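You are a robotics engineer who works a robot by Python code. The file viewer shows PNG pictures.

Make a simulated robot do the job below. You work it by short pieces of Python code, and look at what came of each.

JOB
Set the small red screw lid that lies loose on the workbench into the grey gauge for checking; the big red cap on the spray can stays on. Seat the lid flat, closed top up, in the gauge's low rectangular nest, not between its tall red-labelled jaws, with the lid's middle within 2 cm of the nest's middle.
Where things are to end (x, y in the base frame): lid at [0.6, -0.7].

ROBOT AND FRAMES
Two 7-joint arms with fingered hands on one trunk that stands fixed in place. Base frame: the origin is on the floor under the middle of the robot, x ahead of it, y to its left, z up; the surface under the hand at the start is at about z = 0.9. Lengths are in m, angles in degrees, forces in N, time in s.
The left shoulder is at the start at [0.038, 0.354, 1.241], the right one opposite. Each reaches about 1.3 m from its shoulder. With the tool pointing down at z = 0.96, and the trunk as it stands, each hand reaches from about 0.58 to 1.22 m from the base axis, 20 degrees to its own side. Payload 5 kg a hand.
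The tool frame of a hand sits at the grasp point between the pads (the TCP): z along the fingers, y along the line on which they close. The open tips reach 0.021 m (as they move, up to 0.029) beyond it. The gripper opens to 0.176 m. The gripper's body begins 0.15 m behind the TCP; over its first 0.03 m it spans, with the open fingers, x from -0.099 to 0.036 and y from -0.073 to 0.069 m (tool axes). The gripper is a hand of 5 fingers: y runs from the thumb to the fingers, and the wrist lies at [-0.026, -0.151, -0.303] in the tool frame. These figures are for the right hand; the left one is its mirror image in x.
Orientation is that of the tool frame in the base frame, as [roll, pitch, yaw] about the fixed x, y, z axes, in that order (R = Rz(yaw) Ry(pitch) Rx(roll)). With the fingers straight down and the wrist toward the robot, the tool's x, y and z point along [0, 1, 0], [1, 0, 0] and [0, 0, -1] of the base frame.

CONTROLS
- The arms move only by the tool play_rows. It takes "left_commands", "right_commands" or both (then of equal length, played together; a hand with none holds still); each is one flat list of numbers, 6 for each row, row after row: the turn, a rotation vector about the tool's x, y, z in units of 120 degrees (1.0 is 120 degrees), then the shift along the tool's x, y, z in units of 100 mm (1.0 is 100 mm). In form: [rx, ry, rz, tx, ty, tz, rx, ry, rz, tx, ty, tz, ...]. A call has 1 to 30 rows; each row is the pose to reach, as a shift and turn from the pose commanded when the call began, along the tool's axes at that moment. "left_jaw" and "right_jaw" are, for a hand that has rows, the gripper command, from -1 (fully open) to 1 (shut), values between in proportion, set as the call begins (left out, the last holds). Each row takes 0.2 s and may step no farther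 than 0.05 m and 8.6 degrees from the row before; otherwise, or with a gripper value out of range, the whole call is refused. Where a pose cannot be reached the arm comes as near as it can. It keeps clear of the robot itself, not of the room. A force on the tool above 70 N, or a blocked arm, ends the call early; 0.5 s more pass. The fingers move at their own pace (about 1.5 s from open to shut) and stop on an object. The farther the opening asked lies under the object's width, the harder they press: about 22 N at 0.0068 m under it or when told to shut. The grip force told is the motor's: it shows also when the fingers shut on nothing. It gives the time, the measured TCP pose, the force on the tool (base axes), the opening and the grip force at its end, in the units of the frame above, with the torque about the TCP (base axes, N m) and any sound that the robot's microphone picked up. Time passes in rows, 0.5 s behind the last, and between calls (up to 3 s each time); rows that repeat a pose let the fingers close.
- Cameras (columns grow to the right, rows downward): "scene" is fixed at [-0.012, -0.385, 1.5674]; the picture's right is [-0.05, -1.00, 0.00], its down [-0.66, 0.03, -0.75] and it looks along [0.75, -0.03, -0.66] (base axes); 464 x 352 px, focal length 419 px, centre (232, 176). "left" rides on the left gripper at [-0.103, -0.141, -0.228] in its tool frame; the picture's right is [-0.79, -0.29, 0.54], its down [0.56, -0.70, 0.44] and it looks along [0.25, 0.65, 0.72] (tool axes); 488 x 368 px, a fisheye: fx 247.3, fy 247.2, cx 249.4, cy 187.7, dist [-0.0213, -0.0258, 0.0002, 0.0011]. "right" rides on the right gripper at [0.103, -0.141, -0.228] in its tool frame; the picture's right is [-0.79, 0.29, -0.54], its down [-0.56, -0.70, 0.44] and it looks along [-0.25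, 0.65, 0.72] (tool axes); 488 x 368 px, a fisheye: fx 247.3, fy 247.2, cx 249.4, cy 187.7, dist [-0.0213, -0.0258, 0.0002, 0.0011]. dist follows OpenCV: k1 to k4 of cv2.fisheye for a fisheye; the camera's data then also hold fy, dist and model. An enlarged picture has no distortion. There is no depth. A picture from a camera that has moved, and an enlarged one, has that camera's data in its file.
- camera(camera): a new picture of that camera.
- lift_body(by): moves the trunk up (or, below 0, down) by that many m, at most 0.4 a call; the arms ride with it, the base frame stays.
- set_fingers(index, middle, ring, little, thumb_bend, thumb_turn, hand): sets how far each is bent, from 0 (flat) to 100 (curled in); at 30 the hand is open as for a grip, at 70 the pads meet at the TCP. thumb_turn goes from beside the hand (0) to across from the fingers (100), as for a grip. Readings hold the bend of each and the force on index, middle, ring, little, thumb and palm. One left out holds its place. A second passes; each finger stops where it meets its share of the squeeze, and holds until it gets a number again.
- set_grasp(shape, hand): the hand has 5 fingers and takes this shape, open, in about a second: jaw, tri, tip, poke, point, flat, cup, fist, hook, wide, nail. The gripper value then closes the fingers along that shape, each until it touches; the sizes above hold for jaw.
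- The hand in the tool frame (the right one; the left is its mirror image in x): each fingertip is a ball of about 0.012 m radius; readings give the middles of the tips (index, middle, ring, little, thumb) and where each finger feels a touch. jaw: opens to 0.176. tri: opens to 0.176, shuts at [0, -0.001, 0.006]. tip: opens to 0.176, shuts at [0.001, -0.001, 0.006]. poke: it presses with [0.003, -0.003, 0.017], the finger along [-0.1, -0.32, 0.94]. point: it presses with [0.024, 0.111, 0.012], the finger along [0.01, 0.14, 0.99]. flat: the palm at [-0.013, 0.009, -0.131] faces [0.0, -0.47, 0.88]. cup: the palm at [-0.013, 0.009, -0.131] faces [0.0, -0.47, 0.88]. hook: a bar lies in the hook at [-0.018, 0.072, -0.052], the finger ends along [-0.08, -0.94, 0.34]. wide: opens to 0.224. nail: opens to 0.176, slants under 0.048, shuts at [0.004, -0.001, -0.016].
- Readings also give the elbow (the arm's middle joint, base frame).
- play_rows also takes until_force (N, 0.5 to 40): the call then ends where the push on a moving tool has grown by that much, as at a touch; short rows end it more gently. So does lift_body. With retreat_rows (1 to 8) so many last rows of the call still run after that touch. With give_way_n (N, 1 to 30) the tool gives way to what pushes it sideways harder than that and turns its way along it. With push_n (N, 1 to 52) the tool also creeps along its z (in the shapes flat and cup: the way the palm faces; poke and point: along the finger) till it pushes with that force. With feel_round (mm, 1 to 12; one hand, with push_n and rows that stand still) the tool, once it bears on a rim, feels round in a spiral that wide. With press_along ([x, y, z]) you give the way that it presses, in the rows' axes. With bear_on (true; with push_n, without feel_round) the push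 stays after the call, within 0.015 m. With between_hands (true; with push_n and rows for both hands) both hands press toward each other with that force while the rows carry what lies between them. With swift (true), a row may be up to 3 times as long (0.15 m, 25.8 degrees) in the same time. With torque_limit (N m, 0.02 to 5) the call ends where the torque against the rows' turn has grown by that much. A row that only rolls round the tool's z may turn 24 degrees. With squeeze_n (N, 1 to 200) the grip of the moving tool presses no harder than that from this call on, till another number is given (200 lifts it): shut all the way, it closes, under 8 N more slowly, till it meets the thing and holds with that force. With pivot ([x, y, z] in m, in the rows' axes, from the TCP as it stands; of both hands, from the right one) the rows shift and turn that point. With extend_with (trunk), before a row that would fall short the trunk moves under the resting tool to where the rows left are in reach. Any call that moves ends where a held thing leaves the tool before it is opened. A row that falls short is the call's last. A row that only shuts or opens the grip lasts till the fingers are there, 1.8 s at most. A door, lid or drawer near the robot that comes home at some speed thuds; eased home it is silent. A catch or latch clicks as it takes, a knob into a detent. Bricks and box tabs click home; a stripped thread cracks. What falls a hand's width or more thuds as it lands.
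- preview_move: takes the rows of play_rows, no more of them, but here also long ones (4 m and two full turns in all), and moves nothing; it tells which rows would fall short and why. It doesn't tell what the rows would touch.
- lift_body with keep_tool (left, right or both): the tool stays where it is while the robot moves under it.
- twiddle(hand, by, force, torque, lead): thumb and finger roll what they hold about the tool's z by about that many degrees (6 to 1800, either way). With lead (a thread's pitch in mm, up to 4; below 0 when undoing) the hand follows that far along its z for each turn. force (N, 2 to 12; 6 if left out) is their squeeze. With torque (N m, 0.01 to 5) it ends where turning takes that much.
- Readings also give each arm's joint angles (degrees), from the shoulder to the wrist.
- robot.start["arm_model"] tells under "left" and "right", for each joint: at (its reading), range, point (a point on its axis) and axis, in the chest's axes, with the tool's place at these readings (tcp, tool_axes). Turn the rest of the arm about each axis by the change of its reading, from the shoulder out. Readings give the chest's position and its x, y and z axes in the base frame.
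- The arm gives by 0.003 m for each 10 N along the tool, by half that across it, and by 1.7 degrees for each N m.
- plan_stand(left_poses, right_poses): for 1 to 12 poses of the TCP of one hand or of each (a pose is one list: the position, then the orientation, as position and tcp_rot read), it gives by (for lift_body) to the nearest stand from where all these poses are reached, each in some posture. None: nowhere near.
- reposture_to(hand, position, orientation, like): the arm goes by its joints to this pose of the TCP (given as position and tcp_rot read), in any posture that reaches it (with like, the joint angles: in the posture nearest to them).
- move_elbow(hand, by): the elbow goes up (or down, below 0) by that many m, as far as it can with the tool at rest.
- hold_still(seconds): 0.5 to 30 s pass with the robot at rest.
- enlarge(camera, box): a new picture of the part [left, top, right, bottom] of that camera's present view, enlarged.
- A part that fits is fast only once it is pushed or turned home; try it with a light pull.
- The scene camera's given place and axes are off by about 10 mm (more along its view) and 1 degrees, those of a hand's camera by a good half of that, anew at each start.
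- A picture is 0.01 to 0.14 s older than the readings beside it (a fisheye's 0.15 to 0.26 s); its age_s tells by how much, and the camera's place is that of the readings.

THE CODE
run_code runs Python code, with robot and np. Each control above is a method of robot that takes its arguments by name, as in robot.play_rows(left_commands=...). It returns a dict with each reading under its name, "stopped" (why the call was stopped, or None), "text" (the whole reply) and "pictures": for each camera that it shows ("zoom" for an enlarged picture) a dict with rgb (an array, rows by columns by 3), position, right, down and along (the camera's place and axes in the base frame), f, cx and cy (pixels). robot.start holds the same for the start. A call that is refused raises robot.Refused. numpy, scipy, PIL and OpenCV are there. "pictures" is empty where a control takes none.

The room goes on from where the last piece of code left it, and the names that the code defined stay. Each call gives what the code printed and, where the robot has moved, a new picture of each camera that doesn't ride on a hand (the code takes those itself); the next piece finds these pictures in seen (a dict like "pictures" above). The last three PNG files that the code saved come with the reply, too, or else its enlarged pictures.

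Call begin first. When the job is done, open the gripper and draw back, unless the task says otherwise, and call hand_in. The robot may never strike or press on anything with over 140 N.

Request:
begin()

```text
The code runs in /workdir/runs/start0.
time_s: 0.0
left_position: [0.7623, -0.0436, 1.1353]
left_tcp_rot: [-180.0, 0.1, 90.1]
left_wrist_force: [0.6, 0.5, -0.1]
left_wrist_torque: [-0.02, 0.0, 0.02]
left_finger_gap: 0.1756
left_grasp_force: 0.0
left_shape: jaw
left_bend: [30.0, 30.0, 30.0, 30.0, 30.0, 97.0]
left_finger forces: [0.1, 0.0, 0.0, 0.1, 0.0, 0.0]
left_fingertips: [[-0.0108, 0.0996, 0.0055], [0.0196, 0.1002, 0.0071], [0.0484, 0.1014, 0.0004], [0.0752, 0.0983, -0.0315], [0.0004, -0.1004, 0.0041]]
left_joint angles: [83.4, 2.7, -52.4, 95.9, 37.9, -116.9, 62.6]
left_elbow: [0.5357, 0.3475, 1.1697]
right_position: [0.6211, -0.6432, 1.1707]
right_tcp_rot: [-180.0, 0.1, 90.3]
right_wrist_force: [0.2, -0.2, 0.0]
right_wrist_torque: [0.01, 0.0, 0.02]
right_finger_gap: 0.1755
right_grasp_force: 0.0
right_shape: jaw
right_bend: [30.0, 30.0, 30.0, 30.0, 30.0, 97.0]
right_finger forces: [0.0, 0.1, 0.0, 0.0, 0.1, 0.1]
right_fingertips: [[0.011, 0.1003, 0.0061], [-0.019, 0.1003, 0.0066], [-0.0484, 0.1008, 0.0005], [-0.0747, 0.098, -0.0319], [0.0, -0.1007, 0.0045]]
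right_joint angles: [20.6, 100.0, 7.0, 116.1, 92.3, -72.8, 27.8]
right_elbow: [0.0458, -0.8456, 1.3361]
trunk travel left (down, up): [-0.4, 0.401]
chest position: [0.0354, 0.0002, 1.2419]
chest axes: [[0.9964, 0.0, -0.0844], [0.0, 1.0, 0.0001], [0.0844, -0.0001, 0.9964]]
at 0 s; pictures: scene
```

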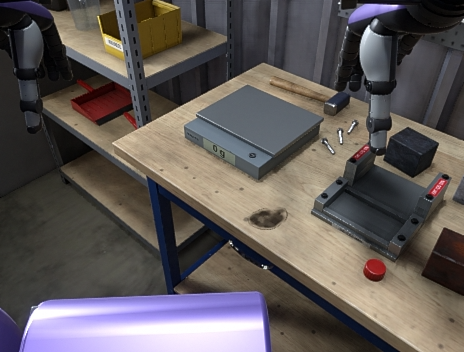

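```python
from PIL import Image
import json
print({k:v for k,v in robot.start.items() if k not in('pictures','text')})
s=robot.start['pictures']['scene']
print({k:v for k,v in s.items() if k!='rgb'})
r=robot.camera(camera='right'); R0=r['pictures']['right']
print({k:v for k,v in R0.items() if k!='rgb'})
Image.fromarray(R0['rgb']).resize((976,736),Image.LANCZOS).save('r0.png')
z=robot.enlarge(camera='scene',box=[290,120,464,300]); Z0=z['pictures']['zoom']
print({k:v for k,v in Z0.items() if k!='rgb'}, Z0['rgb'].shape)
Image.fromarray(Z0['rgb']).save('z0.png')
r=robot.camera(camera='left'); L0=r['pictures']['left']
Image.fromarray(L0['rgb']).resize((976,736),Image.LANCZOS).save('l0.png')
```

```text
{'stopped': None, 'time_s': 0.0, 'left_position': [0.7623, -0.0436, 1.1353], 'left_tcp_rot': [-180.0, 0.1, 90.1], 'left_wrist_force': [0.6, 0.5, -0.1], 'left_wrist_torque': [-0.02, 0.0, 0.02], 'left_finger_gap': 0.1756, 'left_grasp_force': 0.0, 'left_shape': 'jaw', 'left_bend': [30.0, 30.0, 30.0, 30.0, 30.0, 97.0], 'left_finger forces': [0.1, 0.0, 0.0, 0.1, 0.0, 0.0], 'left_fingertips': [[-0.0108, 0.0996, 0.0055], [0.0196, 0.1002, 0.0071], [0.0484, 0.1014, 0.0004], [0.0752, 0.0983, -0.0315], [0.0004, -0.1004, 0.0041]], 'left_joint angles': [83.4, 2.7, -52.4, 95.9, 37.9, -116.9, 62.6], 'left_elbow': [0.5357, 0.3475, 1.1697], 'right_position': [0.6211, -0.6432, 1.1707], 'right_tcp_rot': [-180.0, 0.1, 90.3], 'right_wrist_force': [0.2, -0.2, 0.0], 'right_wrist_torque': [0.01, 0.0, 0.02], 'right_finger_gap': 0.1755, 'right_grasp_force': 0.0, 'right_shape': 'jaw', 'right_bend': [30.0, 30.0, 30.0, 30.0, 30.0, 97.0], 'right_finger forces': [0.0, 0.1, 0.0, 0.0, 0.1, 0.1], 'right_fingertips': [[0.011, 0.1003, 0.0061], [-0.019, 0.1003, 0.0066], [-0.0484, 0.1008, 0.0005], [-0.0747, 0.098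, -0.0319], [0.0, -0.1007, 0.0045]], 'right_joint angles': [20.6, 100.0, 7.0, 116.1, 92.3, -72.8, 27.8], 'right_elbow': [0.0458, -0.8456, 1.3361], 'trunk travel left (down, up)': [-0.4, 0.401], 'chest position': [0.0354, 0.0002, 1.2419], 'chest axes': [[0.9964, 0.0, -0.0844], [0.0, 1.0, 0.0001], [0.0844, -0.0001, 0.9964]], 'arm_model': {'left': {'at': [83.44, 2.74, -52.38, 95.91, 37.87, -116.89, 62.61], 'range': [[-66.0, 170.0], [-23.0, 147.0], [-147.0, 147.0], [2.0, 144.0], [-164.0, 164.0], [-115.0, 115.0], [-172.0, 172.0]], 'point': [[0.0022, 0.2685, -0.0006], [0.0022, 0.3543, -0.0006], [0.151, 0.3614, -0.0156], [0.5019, 0.3491, -0.0283], [0.538, 0.2311, 0.0604], [0.5367, -0.017, 0.2517], [0.574, -0.017, 0.2113]], 'axis': [[0.0, -1.0, 0.0001], [0.1, 0.0001, 0.995], [-0.9938, -0.0479, 0.0999], [-0.0502, -0.6098, -0.791], [0.0041, 0.7918, -0.6107], [-0.6527, -0.4606, -0.6015], [-0.6776, -0.0003, 0.7355]], 'slides': [False, False, False, False, False, False, False], 'tcp': [0.7166, -0.0432, -0.0346], 'tool_axes': [[-0.0006, 1.0, -0.0001], [0.9951, 0.0006, 0.0985], [0.0985, 0.0, -0.9951]]}, 'right': {'at': [20.59, 100.01, 6.98, 116.12, 92.26, -72.8, 27.85], 'range': [[-66.0, 170.0], [-23.0, 147.0], [-147.0, 147.0], [2.0, 144.0], [-164.0, 164.0], [-115.0, 115.0], [-172.0, 172.0]], 'point': [[0.0022, -0.2682, -0.0006], [0.0022, -0.354, -0.0005], [-0.0073, -0.5015, 0.0237], [0.0029, -0.8448, 0.0977], [0.1357, -0.8102, 0.1629], [0.3921, -0.6684, 0.2739], [0.4294, -0.6683, 0.2334]], 'axis': [[0.0, -1.0, 0.0001], [-0.931, 0.0, -0.365], [-0.0635, -0.9848, 0.162], [-0.4699, 0.1726, 0.8656], [0.8184, 0.4525, 0.3541], [0.3489, -0.881, 0.3196], [0.6781, 0.0019, -0.735]], 'slides': [False, False, False, False, False, False, False], 'tcp': [0.572, -0.6419, -0.0124], 'tool_axes': [[-0.0063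, 1.0, -0.0032], [0.995, 0.0066, 0.0992], [0.0993, -0.0025, -0.9951]]}}}
{'position': array([-0.012 , -0.385 ,  1.5674]), 'right': array([-0.046 , -0.9989,  0.    ]), 'down': array([-0.6556,  0.0302, -0.7545]), 'along': array([ 0.7537, -0.0347, -0.6563]), 'f': 418.8, 'cx': 232.0, 'cy': 176.0, 'age_s': 0.086}
{'position': array([ 0.4804, -0.5402,  1.3992]), 'right': array([ 0.2926, -0.7875,  0.5424]), 'down': array([-0.6984, -0.5635, -0.4413]), 'along': array([ 0.6532, -0.2497, -0.7148]), 'f': 247.3, 'cx': 249.4, 'cy': 187.7, 'fy': 247.2, 'dist': array([-0.0213, -0.0258,  0.0002,  0.0011]), 'model': 'fisheye', 'age_s': 0.2}
{'position': array([-0.012 , -0.385 ,  1.5674]), 'right': array([-0.046 , -0.9989,  0.    ]), 'down': array([-0.6556,  0.0302, -0.7545]), 'along': array([ 0.7537, -0.0347, -0.6563]), 'f': 819.0, 'cx': 10.3, 'cy': 109.5, 'age_s': 0.086} (352, 464, 3)
at 0 s; pictures: r0.png, z0.png, l0.png
```

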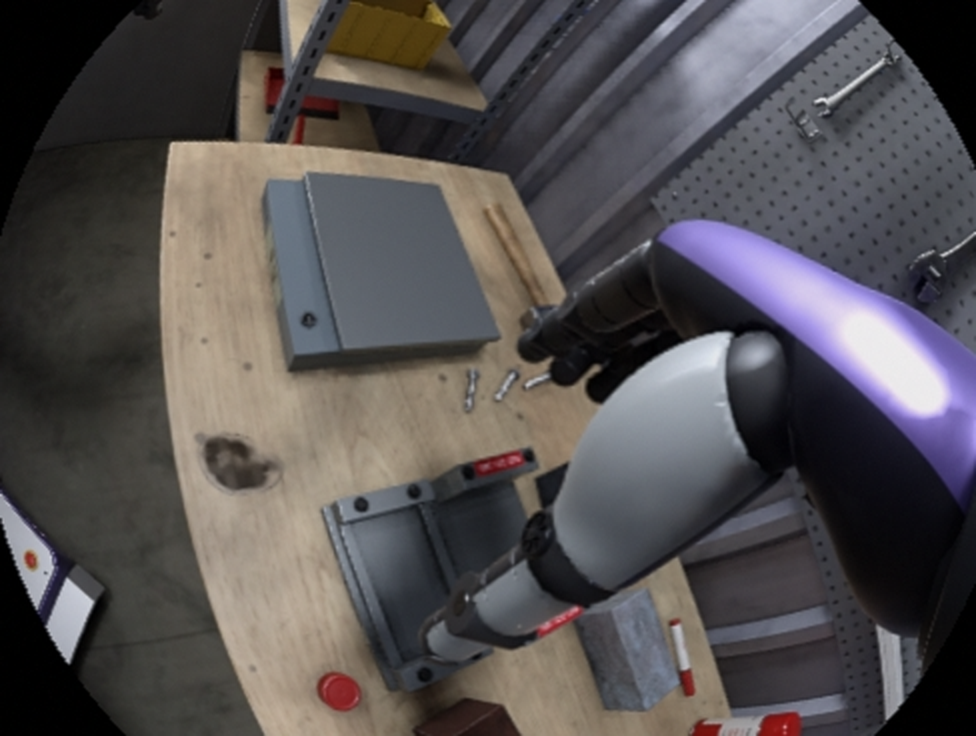

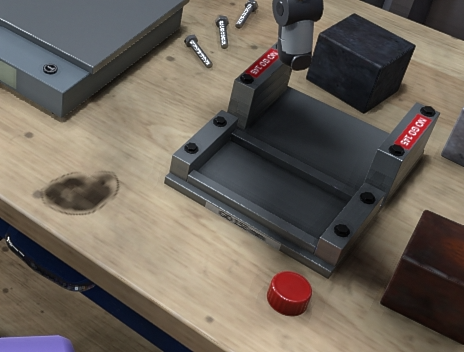

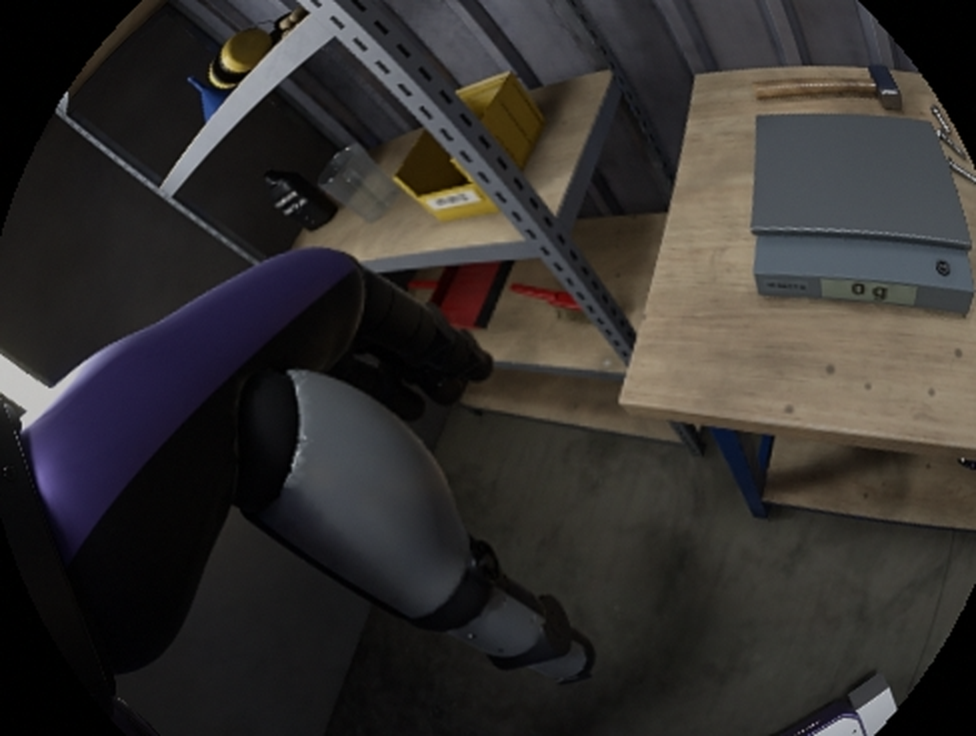

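```python
import cv2
from scipy.spatial.transform import Rotation as Rot
def ray(p,u,v):
    if p.get('model')=='fisheye':
        K=np.array([[p['f'],0,p['cx']],[0,p['fy'],p['cy']],[0,0,1]])
        x=cv2.fisheye.undistortPoints(np.array([[[u,v]]],float),K,np.array(p['dist'],float))[0,0]
    else:
        x=[(u-p['cx'])/p['f'],(v-p['cy'])/p['f']]
    d=np.array(p['right'])*x[0]+np.array(p['down'])*x[1]+np.array(p['along'])
    return np.array(p['position']),d/np.linalg.norm(d)
def onz(p,u,v,z):
    o,d=ray(p,u,v); return o+d*(z-o[2])/d[2]
def proj(p,X):
    X=np.array(X,float)-p['position']
    c=np.array([X@p['right'],X@p['down'],X@p['along']])
    if p.get('model')=='fisheye':
        r=np.hypot(c[0],c[1]); th=np.arctan2(r,c[2]); k=p['dist']
        td=th*(1+k[0]*th**2+k[1]*th**4+k[2]*th**6+k[3]*th**8)
        return np.array([p['cx']+p['f']*td*c[0]/r,p['cy']+p['fy']*td*c[1]/r])
    return np.array([p['cx']+p['f']*c[0]/c[2],p['cy']+p['f']*c[1]/c[2]])
def tri(obs):
    A=np.zeros((3,3));b=np.zeros(3);rs=[ray(*o) for o in obs]
    for o,d in rs:
        M=np.eye(3)-np.outer(d,d);A+=M;b+=M@o
    X=np.linalg.solve(A,b)
    return X.round(4),[round(float(np.linalg.norm(np.cross(X-o,d))),4) for o,d in rs]
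def save(p,name,k=2):
    im=Image.fromarray(p['rgb']); im.resize((int(im.width*k),int(im.height*k)),Image.LANCZOS).save(name)
def zoom(cam,box,name,k=2):
    p=robot.enlarge(camera=cam,box=box)['pictures']['zoom']; save(p,name,k); return p
Z1=zoom('scene',[335,240,415,300],'z1.png')
Z2=zoom('scene',[300,140,460,270],'z2.png')
Z3=zoom('right',[130,215,310,368],'z3.png')
for p in (Z1,Z2,Z3): print({k:v for k,v in p.items() if k!='rgb'})
print(tri([(Z0,290,286),(R0,342/2,692/2)]))
```

```text
{'position': array([-0.012 , -0.385 ,  1.5674]), 'right': array([-0.046 , -0.9989,  0.    ]), 'down': array([-0.6556,  0.0302, -0.7545]), 'along': array([ 0.7537, -0.0347, -0.6563]), 'f': 2429.1, 'cx': -597.4, 'cy': -369.2, 'age_s': 0.086}
{'position': array([-0.012 , -0.385 ,  1.5674]), 'right': array([-0.046 , -0.9989,  0.    ]), 'down': array([-0.6556,  0.0302, -0.7545]), 'along': array([ 0.7537, -0.0347, -0.6563]), 'f': 1134.0, 'cx': -164.2, 'cy': 97.5, 'age_s': 0.086}
{'position': array([ 0.4804, -0.5402,  1.3992]), 'right': array([ 0.2926, -0.7875,  0.5424]), 'down': array([-0.6984, -0.5635, -0.4413]), 'along': array([ 0.6532, -0.2497, -0.7148]), 'f': 476.7, 'cx': 335.3, 'cy': -36.2, 'age_s': 0.2}
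(array([ 0.473 , -0.6881,  0.9018]), [0.0027, 0.0027])
at 0 s; pictures: z1.png, z2.png, z3.png
```

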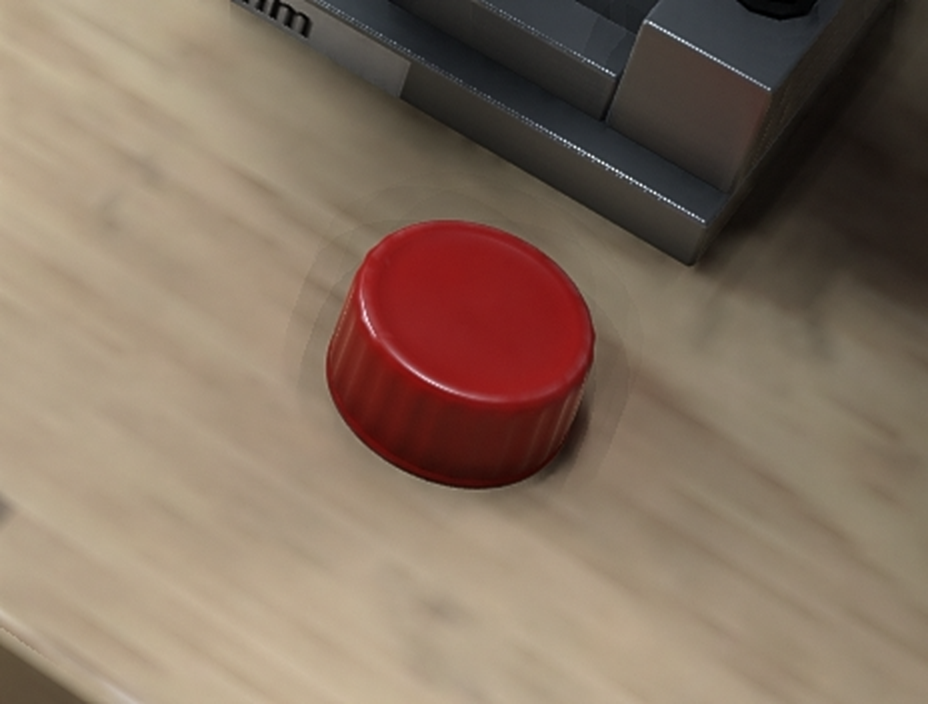

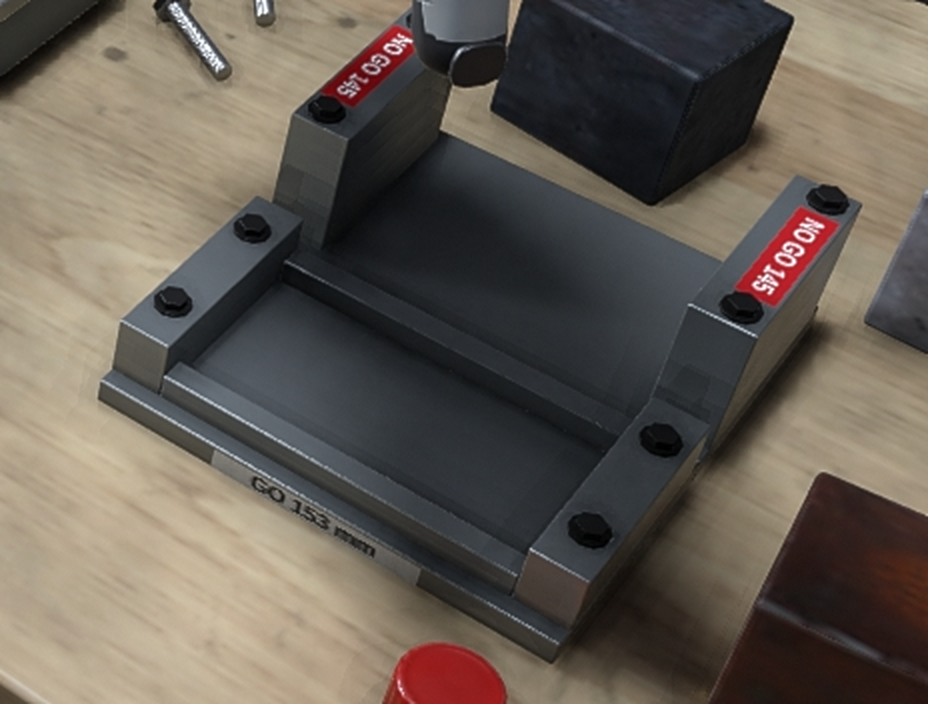

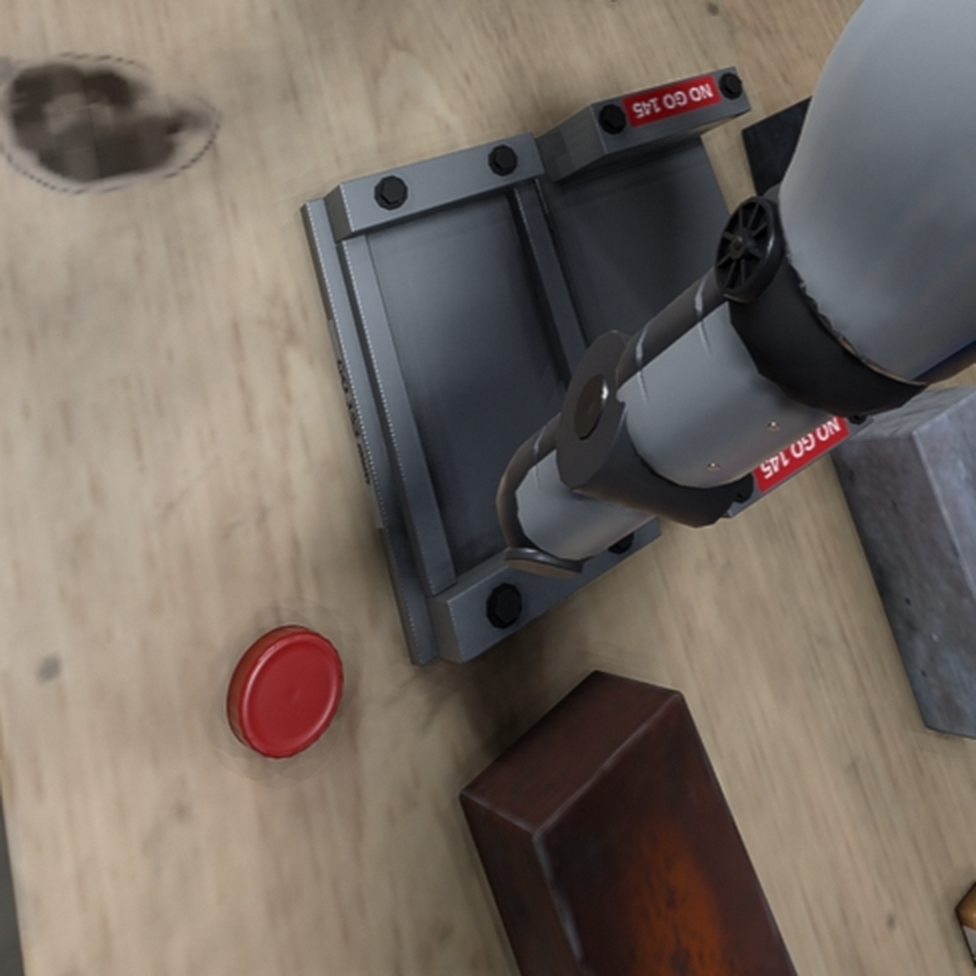

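```python
h=lambda p,u,v:(p,(u+.5)/2-.5,(v+.5)/2-.5)
for n,a,b in [('A',(173,297),(391,192)),('B',(253,224),(502,159)),('C',(590,525),(504,605)),('J',(327,105),(613,118)),
  ('blockA front outer top',(121,321),(339,184)),('blockA front inner top',(168,346),(354,230)),
  ('blockC front inner top',(528,550),(451,599)),('blockC front outer top',(587,584),(466,660)),
  ('base corner L top',(102,379),(305,205)),('base corner R top',(558,641),(419,666)),
  ('brown top',(822,473),(680,691))]:
    print(n,tri([h(Z2,*a),h(Z3,*b)]))
print('lid top',tri([h(Z1,476,312),h(Z3,293,695)]))
for z in (0.89,0.9,0.91):
    print(z,[onz(*h(Z1,*q),z).round(4) for q in [(476,312),(357,290),(595,340)]])
```

```text
A (array([ 0.6615, -0.6246,  0.9166]), [0.0001, 0.0001])
B (array([ 0.7095, -0.6706,  0.9126]), [0.0002, 0.0002])
C (array([ 0.5255, -0.7531,  0.9247]), [0.003, 0.003])
J (array([ 0.7504, -0.7093,  0.9447]), [0.0016, 0.0016])
blockA front outer top (array([ 0.6538, -0.6012,  0.9114]), [0.0006, 0.0006])
blockA front inner top (array([ 0.6382, -0.6184,  0.9113]), [0.0002, 0.0002])
blockC front inner top (array([ 0.5203, -0.7305,  0.9179]), [0.0037, 0.0037])
blockC front outer top (array([ 0.5031, -0.7466,  0.9186]), [0.0039, 0.0039])
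base corner L top (array([ 0.6451, -0.5949,  0.8863]), [0.0006, 0.0006])
base corner R top (array([ 0.4956, -0.7381,  0.895 ]), [0.0027, 0.0027])
brown top (array([ 0.5209, -0.8297,  0.9561]), [0.0047, 0.0047])
lid top (array([ 0.4713, -0.6887,  0.9032]), [0.0023, 0.0023])
0.89 [array([ 0.4809, -0.6922,  0.89  ]), array([ 0.4864, -0.6733,  0.89  ]), array([ 0.4743, -0.7106,  0.89  ])]
0.9 [array([ 0.4736, -0.6877,  0.9   ]), array([ 0.479 , -0.6691,  0.9   ]), array([ 0.4671, -0.7058,  0.9   ])]
0.91 [array([ 0.4664, -0.6832,  0.91  ]), array([ 0.4717, -0.6648,  0.91  ]), array([ 0.4599, -0.701 ,  0.91  ])]
at 0 s; pictures: none, as the robot has not moved
```

```python
ST={'r':robot.start}
def show(r,keys=('stopped','right_position','right_tcp_rot','right_wrist_force','right_finger_gap','right_grasp_force','right_finger forces')):
    print({k.replace('right_',''):r.get(k) for k in keys})
def upd(r):
    if 'right_position' in r: ST['r']=r
    return r
def pose():
    r=ST['r']; return np.array(r['right_position']),Rot.from_euler('xyz',r['right_tcp_rot'],degrees=True)
def Rdown(yaw): # yaw: direction of tool y in base xy (deg)
    return Rot.from_euler('xyz',[180,0,90+yaw],degrees=True)
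def rows_to(P,R=None,step=0.025,rstep=6,hold=0):
    p0,R0_=pose()
    if R is None: R=R0_
    d=R0_.inv().apply(np.array(P)-p0); rv=(R0_.inv()*R).as_rotvec(degrees=True)
    n=int(max(1,np.ceil(np.linalg.norm(d)/step),np.ceil(np.linalg.norm(rv)/rstep)))
    rows=[]
    for i in list(range(1,n+1))+[n]*hold:
        rows+=list(rv*i/n/120)+list(d*i/n*10)
    return [float(x) for x in rows]
def move(P,R=None,step=0.025,rstep=6,hold=0,**kw):
    r=upd(robot.play_rows(right_commands=rows_to(P,R,step,rstep,hold),**kw)); show(r); return r
def jaw(v,n=5,**kw):
    r=upd(robot.play_rows(right_commands=[0.]*6*n,right_jaw=v,**kw)); show(r); return r
def cam(name=None):
    p=robot.camera(camera='right')['pictures']['right']
    if name: save(p,name)
    return p
for sh in ('tri','tip'):
    r=upd(robot.set_grasp(shape=sh,hand='right')); print(sh,r['right_fingertips'],r['right_bend'],r['right_finger_gap'])
    r=jaw(0.3); print(r['right_fingertips'],r['right_bend'])
    cam(sh+'.png')
print(r['text'])
```

```text
tri [[0.0152, 0.1, 0.0065], [-0.0146, 0.0997, 0.0073], [-0.0437, -0.0119, -0.0932], [-0.0643, -0.0161, -0.0982], [0.0, -0.1007, 0.0045]] [31.0, 30.0, 94.0, 92.0, 31.0, 97.0] 0.1741
{'stopped': None, 'position': [0.6199, -0.6411, 1.1722], 'tcp_rot': [179.8, 0.1, 90.5], 'wrist_force': [-0.9, 0.7, 0.8], 'finger_gap': 0.062, 'grasp_force': 0.0, 'finger forces': [0.0, 0.0, 0.0, 0.0, 0.0, 0.0]}
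[[0.0156, 0.0431, 0.0075], [-0.0157, 0.043, 0.0074], [-0.0443, -0.0133, -0.0963], [-0.0641, -0.015, -0.1079], [0.0005, -0.0453, 0.0049]] [56.0, 56.0, 95.0, 96.0, 56.0, 100.0]
tip [[0.0018, 0.0952, 0.0067], [-0.0159, -0.0068, -0.0805], [-0.0443, -0.0133, -0.0963], [-0.0641, -0.015, -0.1079], [-0.0003, -0.1, 0.0039]] [32.0, 92.0, 95.0, 96.0, 33.0, 97.0] 0.164
{'stopped': None, 'position': [0.6196, -0.6415, 1.1719], 'tcp_rot': [-180.0, 0.2, 90.4], 'wrist_force': [0.8, 0.0, 0.3], 'finger_gap': 0.0577, 'grasp_force': 0.0, 'finger forces': [0.0, 0.0, 0.0, 0.1, 0.0, 0.1]}
[[0.0001, 0.0432, 0.0069], [-0.0155, -0.0074, -0.0827], [-0.0443, -0.0126, -0.0974], [-0.0638, -0.0137, -0.1083], [-0.0003, -0.0447, 0.0052]] [55.0, 93.0, 95.0, 96.0, 57.0, 100.0]
time_s: 8.6
left_position: [0.7631, -0.0429, 1.1348]
left_tcp_rot: [-179.9, 0.1, 90.1]
left_wrist_force: [0.0, 0.4, -0.2]
left_mean force: [0.11, 0.09, 0.01]
left_wrist_torque: [-0.03, -0.02, -0.02]
left_finger_gap: 0.1756
left_grasp_force: 0.1
left_shape: jaw
left_bend: [30.0, 30.0, 30.0, 30.0, 30.0, 97.0]
left_finger forces: [0.0, 0.0, 0.0, 0.0, 0.0, 0.0]
left_fingertips: [[-0.0108, 0.0996, 0.0055], [0.0196, 0.1002, 0.0071], [0.0484, 0.1014, 0.0004], [0.0752, 0.0983, -0.0315], [0.0004, -0.1004, 0.0041]]
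left_joint angles: [83.4, 2.8, -52.4, 95.9, 37.9, -116.9, 62.6]
left_elbow: [0.5357, 0.3475, 1.1697]
right_position: [0.6196, -0.6415, 1.1719]
right_tcp_rot: [-180.0, 0.2, 90.4]
right_wrist_force: [0.8, 0.0, 0.3]
right_mean force: [0.05, 0.03, 0.11]
right_wrist_torque: [0.0, 0.0, 0.03]
right_finger_gap: 0.0577
right_grasp_force: 0.0
right_shape: tip
right_bend: [55.0, 93.0, 95.0, 96.0, 57.0, 100.0]
right_finger forces: [0.0, 0.0, 0.0, 0.1, 0.0, 0.1]
right_fingertips: [[0.0001, 0.0432, 0.0069], [-0.0155, -0.0074, -0.0827], [-0.0443, -0.0126, -0.0974], [-0.0638, -0.0137, -0.1083], [-0.0003, -0.0447, 0.0052]]
right_joint angles: [21.3, 99.6, 6.7, 116.2, 92.2, -73.4, 27.7]
right_elbow: [0.0465, -0.8448, 1.3339]
right joints allow a turn about the tool's z of: [160.0, -180.0]
trunk travel left (down, up): [-0.4, 0.401]
chest position: [0.0353, 0.0001, 1.2419]
chest axes: [[0.9964, 0.0, -0.0844], [0.0, 1.0, 0.0001], [0.0844, -0.0001, 0.9964]]
at 9 s; pictures: scene, tri.png, tip.png
```

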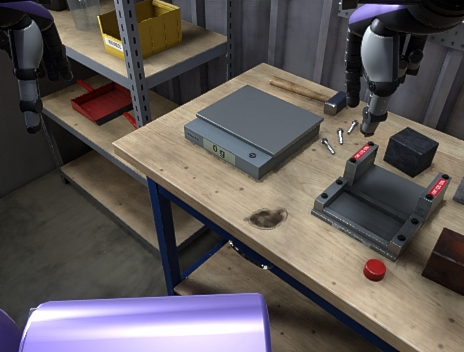

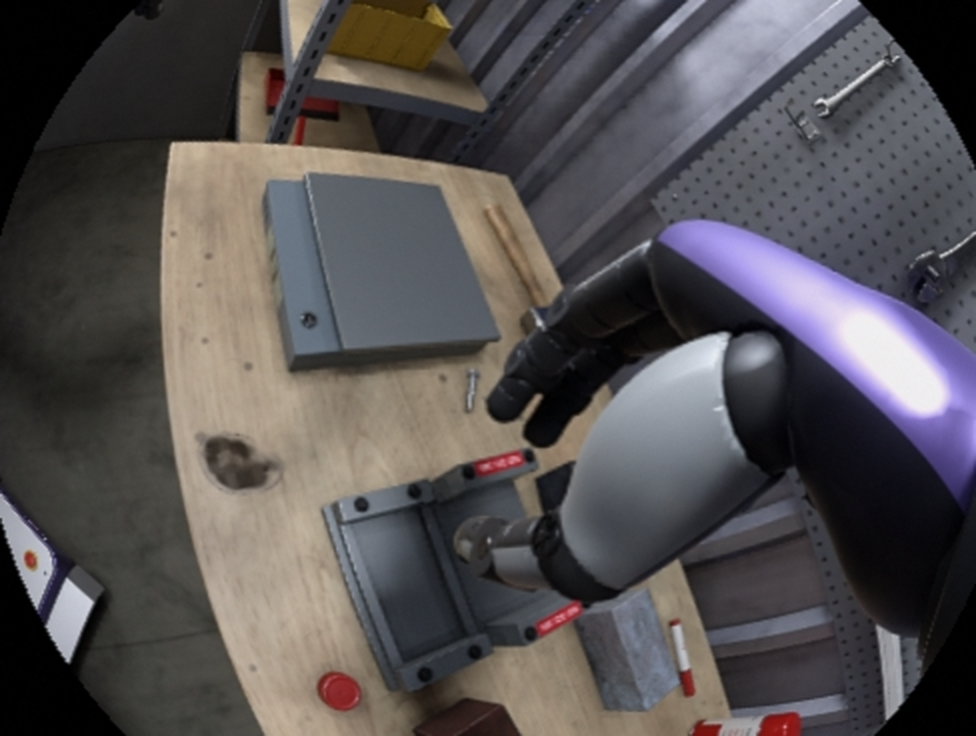

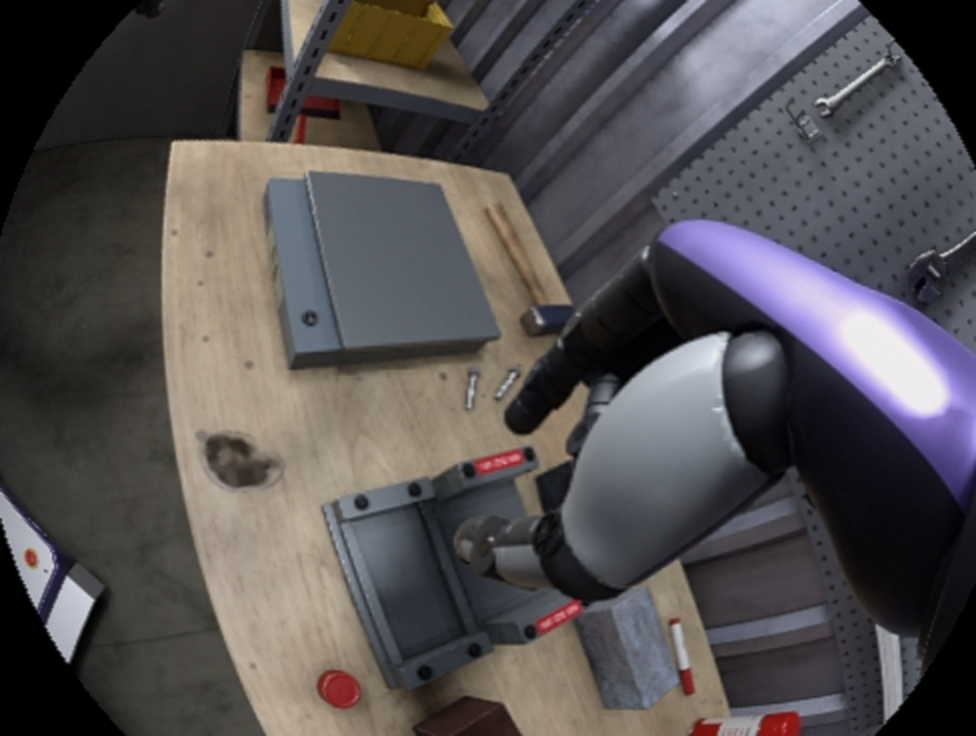

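```python
r=upd(robot.set_grasp(shape='tri',hand='right')); r=jaw(0.2)
Rg=Rdown(43)
print(Rg.as_matrix().round(3))
for P in ([0.473,-0.688,1.1],[0.473,-0.688,0.9],[0.615,-0.71,0.91]):
    print(robot.preview_move(right_commands=rows_to(P,Rg))['text'])
```

```text
{'stopped': None, 'position': [0.6196, -0.6415, 1.1719], 'tcp_rot': [-180.0, 0.2, 90.4], 'wrist_force': [-0.8, -0.9, 0.8], 'finger_gap': 0.0707, 'grasp_force': 0.0, 'finger forces': [0.0, 0.0, 0.1, 0.0, 0.1, 0.0]}
[[-0.682  0.731  0.   ]
 [ 0.731  0.682  0.   ]
 [ 0.     0.    -1.   ]]
every row is in reach
right fingertips at the last pose, as now bent (base frame): [[0.497, -0.645, 1.094], [0.519, -0.667, 1.093], [0.493, -0.73, 1.197], [0.505, -0.746, 1.208], [0.437, -0.722, 1.094]]
every row is in reach
right fingertips at the last pose, as now bent (base frame): [[0.498, -0.645, 0.894], [0.519, -0.666, 0.893], [0.494, -0.729, 0.997], [0.506, -0.745, 1.008], [0.438, -0.722, 0.894]]
every row is in reach
right fingertips at the last pose, as now bent (base frame): [[0.64, -0.667, 0.904], [0.661, -0.688, 0.904], [0.636, -0.751, 1.007], [0.648, -0.767, 1.018], [0.58, -0.744, 0.905]]
at 13 s; pictures: scene
```

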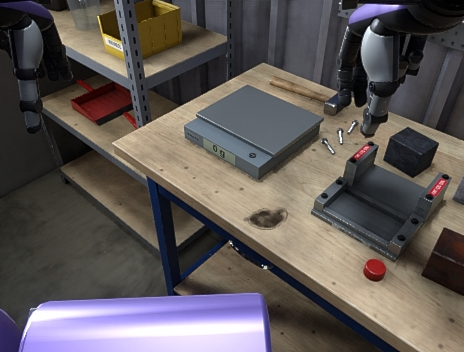

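```python
V=[]
V.append(cam('v0.png'))
move([0.50,-0.70,1.12],Rdown(0),hold=2); V.append(cam('v1.png'))
move([0.473,-0.688,1.05],Rg,hold=2); V.append(cam('v2.png'))
print(ST['r']['right_joint angles'],ST['r']['right_elbow'])
```

```text
{'stopped': None, 'position': [0.4982, -0.7009, 1.1188], 'tcp_rot': [180.0, -0.3, 90.1], 'wrist_force': [-0.1, 0.6, -0.1], 'finger_gap': 0.0712, 'grasp_force': 0.0, 'finger forces': [0.0, 0.0, 0.0, 0.0, 0.0, 0.0]}
{'stopped': None, 'position': [0.4755, -0.6886, 1.0514], 'tcp_rot': [-180.0, 0.5, 132.8], 'wrist_force': [0.0, -0.2, -0.3], 'finger_gap': 0.0712, 'grasp_force': 0.0, 'finger forces': [0.0, 0.0, 0.0, 0.0, 0.0, 0.0]}
[-3.8, 62.7, 49.4, 116.3, 98.3, -102.9, -25.6] [0.0348, -0.8118, 1.0359]
at 18 s; pictures: scene, v0.png, v1.png, v2.png
```

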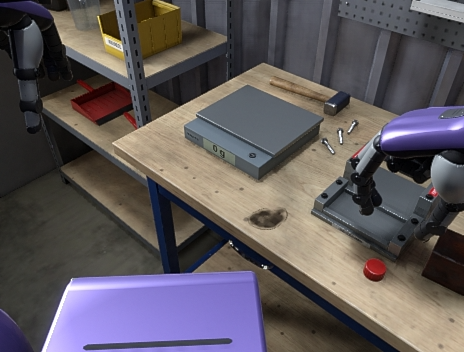

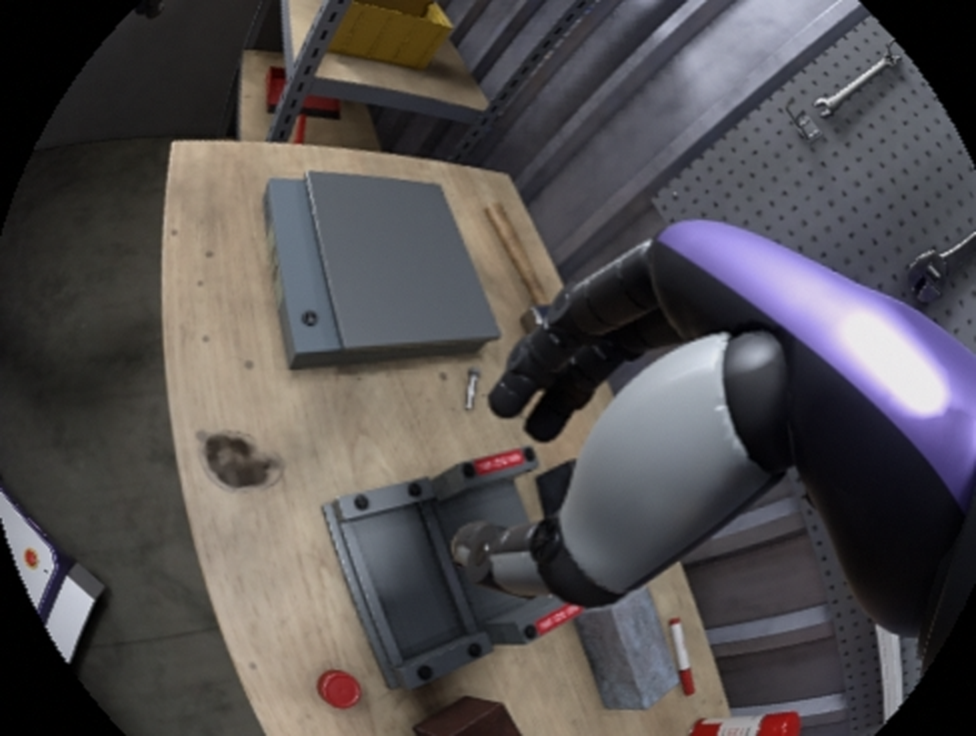

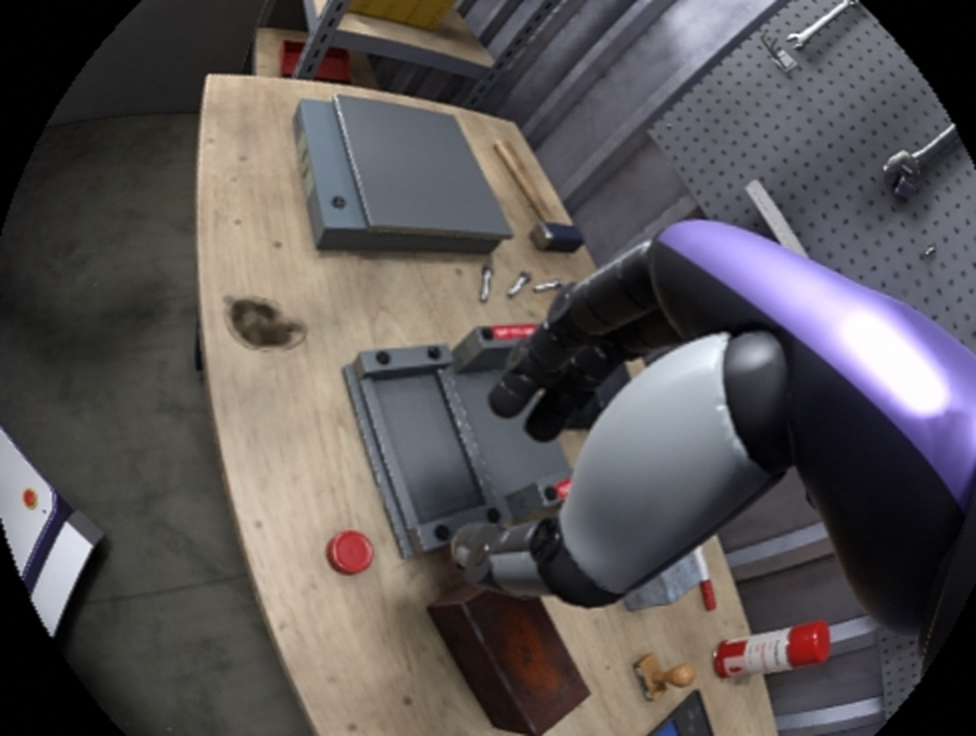

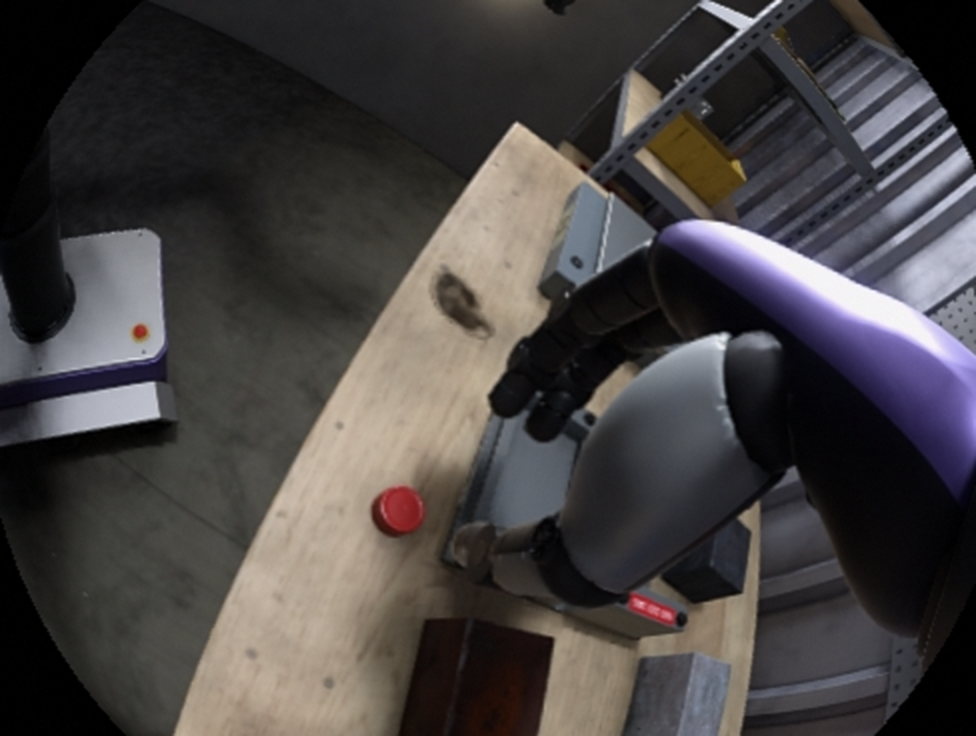

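```python
Z4=zoom('right',[170,225,230,285],'z4.png')
print(tri([h(V[0],341,690),h(V[1],352,551),h(V[2],401,508)]))
print(tri([h(V[0],341,690),h(V[1],352,551),h(V[2],401,508),h(Z1,476,312)]))
for n,a,b,c in [('A',(362,502),(383,357),(173,297)),('B',(415,490),(434,352),(253,224)),('C',(425,673),(442,532),(590,525)),('D',(474,650),(494,515),(661,436))]:
    print(n,tri([h(V[0],*a),h(V[1],*b)]),tri([h(V[0],*a),h(V[1],*b),h(Z2,*c)]))
print('knot spot',tri([h(V[0],253,666),h(V[1],258,524),h(V[2],339,426)]))
for q in [(517,122),(330,385),(175,735)]: print(onz(*h(V[2],*q),0.885).round(3))
print('brown',[onz(*h(V[2],*q),0.955).round(3) for q in [(470,620),(553,637),(427,620)]])
```

```text
(array([ 0.4695, -0.6782,  0.933 ]), [0.0027, 0.0014, 0.0035])
(array([ 0.4707, -0.6807,  0.9174]), [0.0039, 0.0033, 0.0076, 0.0079])
A (array([ 0.649 , -0.6171,  0.9506]), [0.0008, 0.0008]) (array([ 0.6601, -0.6208,  0.925 ]), [0.0018, 0.0068, 0.0054])
B (array([ 0.6893, -0.6593,  0.954 ]), [0.0009, 0.0009]) (array([ 0.705 , -0.6657,  0.9245]), [0.0026, 0.0075, 0.0059])
C (array([ 0.5214, -0.743 ,  0.9517]), [0.0007, 0.0007]) (array([ 0.5265, -0.7516,  0.9272]), [0.004, 0.0045, 0.0035])
D (array([ 0.5648, -0.7864,  0.9493]), [0.0, 0.0]) (array([ 0.572 , -0.7969,  0.9249]), [0.0036, 0.005, 0.0043])
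knot spot (array([ 0.4502, -0.5976,  0.9146]), [0.0027, 0.0008, 0.0029])
[ 0.976 -0.045  0.885]
[ 0.464 -0.546  0.885]
[ 0.227 -0.794  0.885]
brown [array([ 0.473, -0.773,  0.955]), array([ 0.536, -0.82 ,  0.955]), array([ 0.442, -0.76 ,  0.955])]
at 18 s; pictures: z4.png
```

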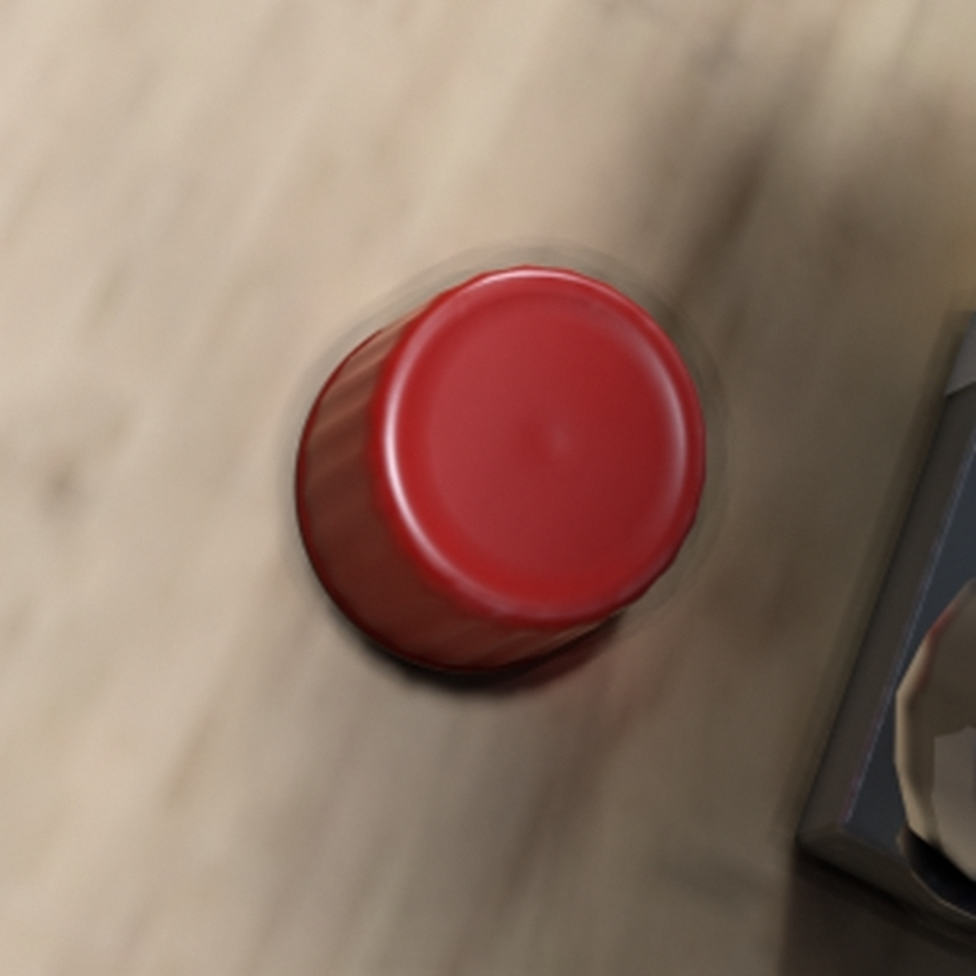

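```python
from scipy.optimize import least_squares
S2=robot.camera(camera='scene')['pictures']['scene']
OBS={
'lid':[h(V[0],341,690),h(V[1],352,551),h(Z4,540,444),h(Z1,476,312),h(Z3,293,695)],
'A':[h(V[0],362,502),h(V[1],383,357),h(Z2,173,297),h(Z3,391,192)],
'B':[h(V[0],415,490),h(V[1],434,352),h(Z2,253,224),h(Z3,502,159)],
'C':[h(V[0],425,673),h(V[1],442,532),h(Z2,590,525),h(Z3,504,605)],
'D':[h(V[0],474,650),h(V[1],494,515),h(Z2,661,436)],
'J1':[h(V[0],469,469),h(V[1],487,332),h(Z2,327,105),h(Z3,613,118)],
'J3':[h(V[0],531,632),h(V[1],551,492),h(Z2,741,304)],
'spot':[h(V[0],253,666),h(V[1],258,524),h(V[2],339,426),h(Z3,49,667)],
'corner':[h(V[0],173,141),h(V[1],207,74),h(V[2],517,122),(S2,112,142),h(L0,620,403)],
'btn':[h(V[0],310,318),h(V[1],338,202),h(V[2],577,262),(Z0,50,68),h(L0,943,268)],
'bfo':[h(Z2,121,321),h(Z3,339,184)],'bAfi':[h(Z2,168,346),h(Z3,354,230)],'bCfi':[h(Z2,528,550),h(Z3,451,599)],'bCfo':[h(Z2,587,584),h(Z3,466,660)],
'backcorner':[h(V[1],516,122),(S2,264,63),h(L0,696,73),h(R0,510,175)],
}
def kind(p):
    if np.allclose(p['position'],S2['position'],atol=1e-4): return 'scene'
    if np.allclose(p['position'],L0['position'],atol=3e-3): return 'left'
    return 'right'
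def corr(p,c,e=np.zeros(6)):
    M=np.array([p['right'],p['down'],p['along']]).T
    M2=Rot.from_rotvec(e[3:]).as_matrix()@M@Rot.from_rotvec(c[3:]).as_matrix()
    q=dict(p); q['position']=np.array(p['position'])+M@c[:3]+e[:3]; q['right'],q['down'],q['along']=M2.T; return q
def BA(OBS,extra=None):
    names=list(OBS); X0=np.array([tri(OBS[n])[0] for n in names])
    views=sorted({tuple(np.round(o[0]['position'],4)) for n in names for o in OBS[n] if kind(o[0])!='scene'})
    K={'scene':0,'right':1,'left':2}; nv=len(views)
    def unpack(x): return x[:18].reshape(3,6),x[18:18+6*nv].reshape(nv,6),dict(zip(names,x[18+6*nv:].reshape(-1,3)))
    def res(x):
        C,E,X=unpack(x); r=[]
        for n in names:
            for p,u,v in OBS[n]:
                k=kind(p); e=np.zeros(6) if k=='scene' else E[views.index(tuple(np.round(p['position'],4)))]
                sg=max(0.5,p['f']/1200)
                r+=list((proj(corr(p,C[K[k]],e),X[n])-[u,v])/sg)
        r+=list(C[0]/np.array([.006,.006,.01,.011,.011,.011]))
        for i in (1,2): r+=list(C[i]/np.array([.004,.004,.006,.007,.007,.007]))
        r+=list((E/np.array([.001,.001,.001,.003,.003,.003])).ravel())
        zs=[X[k][2] for k in 'ABCD']; r+=list((np.array(zs)-np.mean(zs))/.0005)
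        r+=[(X['J1'][2]-X['J3'][2])/.0005,(np.linalg.norm(X['bAfi']-X['bCfi'])-.153)/.002]
        zs=[X[k][2] for k in ('spot','corner','backcorner')]; r+=list((np.array(zs)-np.mean(zs))/.002)
        if extra: r+=extra(X,C)
        return np.array(r)
    s=least_squares(res,np.r_[np.zeros(18+6*nv),X0.ravel()],x_scale=.01,loss='soft_l1')
    C,E,X=unpack(s.x); print('cost',s.cost,len(s.fun),np.abs(s.fun).max()); print(C.round(4))
    for n in names: print(n,X[n].round(4))
    return C,X
C,X=BA(OBS)
print(np.linalg.norm(X['bAfi']-X['bCfi']), np.mean([X[k] for k in 'ABCD'],0))
```

```text
cost 12.379687299888834 163 1.7672381315243175
[[-0.0005 -0.0023 -0.0046  0.0062 -0.0002 -0.0076]
 [-0.0034  0.0024  0.0005 -0.0076 -0.0065 -0.0028]
 [-0.0006 -0.0027 -0.      0.0038 -0.0015  0.0027]]
lid [ 0.4635 -0.6798  0.9281]
A [ 0.6388 -0.6152  0.9514]
B [ 0.6807 -0.6569  0.9515]
C [ 0.5145 -0.7401  0.9514]
D [ 0.5563 -0.7822  0.9515]
J1 [ 0.7138 -0.6899  0.9877]
J3 [ 0.5895 -0.8148  0.9877]
spot [ 0.4447 -0.5976  0.9062]
corner [ 0.9119 -0.1032  0.9063]
btn [ 0.7769 -0.4688  0.9573]
bfo [ 0.6324 -0.5935  0.945 ]
bAfi [ 0.618  -0.6099  0.9446]
bCfi [ 0.5095 -0.7192  0.9446]
bCfo [ 0.4935 -0.735   0.9443]
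backcorner [ 1.3741 -0.5597  0.9066]
0.15397990285556118 [ 0.59756335 -0.69858092  0.95145847]
at 18 s; pictures: none, as the robot has not moved
```

```python
cs=lambda p:corr(p,C[0]); cr=lambda p:corr(p,C[1])
print('lid dia',np.linalg.norm(onz(*h(cr(Z4),538,266),.927)-onz(*h(cr(Z4),542,624),.927)))
N=np.mean([X[k] for k in 'ABCD'],0); a=np.array([1,1,0])/2**.5; b=np.array([1,-1,0])/2**.5
loc=lambda P:np.round([(P-N)@a,(P-N)@b,P[2]],4)
for n,u,v in [('base L top',(102,379),(305,205)),('base R top',(558,641),(419,666)),('frail outer top L',(165,376),(343,241)),('frail inner top L',(180,363),(366,233)),('brail inner top L',(286,261),(517,187)),('brail inner bottom L',(283,279),(506,194))]:
    P,e=tri([h(cs(Z2),*u),h(cr(Z3),*v)]); print(n,loc(P),e)
Rg=Rdown(45)
r=upd(robot.move_elbow(hand='right',by=0.08)); show(r); print(r['right_elbow'],r['right_joint angles'])
move([0.4635,-0.6798,0.985],Rg,step=0.015,hold=2); print(ST['r']['right_elbow'],ST['r']['right_joint angles'])
V.append(cam('v3.png'))
```

```text
lid dia 0.037446028960901295
base L top [ 0.098  -0.0574  0.9184] [0.0002, 0.0002]
base R top [-0.0988 -0.0572  0.9202] [0.0001, 0.0001]
frail outer top L [ 0.0758 -0.0476  0.9282] [0.0003, 0.0003]
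frail inner top L [ 0.0762 -0.0359  0.9266] [0.0002, 0.0002]
brail inner top L [0.0762 0.0456 0.928 ] [0.0007, 0.0007]
brail inner bottom L [0.0747 0.0423 0.9208] [0.0002, 0.0002]
{'stopped': None, 'position': [0.4746, -0.6878, 1.0508], 'tcp_rot': [-180.0, 0.4, 132.8], 'wrist_force': [-0.9, -0.1, -0.7], 'finger_gap': 0.0712, 'grasp_force': 0.0, 'finger forces': [0.0, 0.0, 0.1, 0.1, 0.1, 0.0]}
[-0.0256, -0.8346, 1.1099] [-29.3, 69.5, 63.8, 116.3, 105.1, -89.9, -28.3]
{'stopped': None, 'position': [0.4646, -0.6798, 0.9847], 'tcp_rot': [-179.8, -0.2, 135.1], 'wrist_force': [-0.6, 0.0, 0.4], 'finger_gap': 0.0712, 'grasp_force': 0.0, 'finger forces': [0.1, 0.1, 0.1, 0.1, 0.0, 0.1]}
[-0.0544, -0.8211, 1.0862] [-32.0, 65.5, 60.0, 118.3, 102.9, -86.6, -33.1]
at 21 s; pictures: scene, v3.png
```

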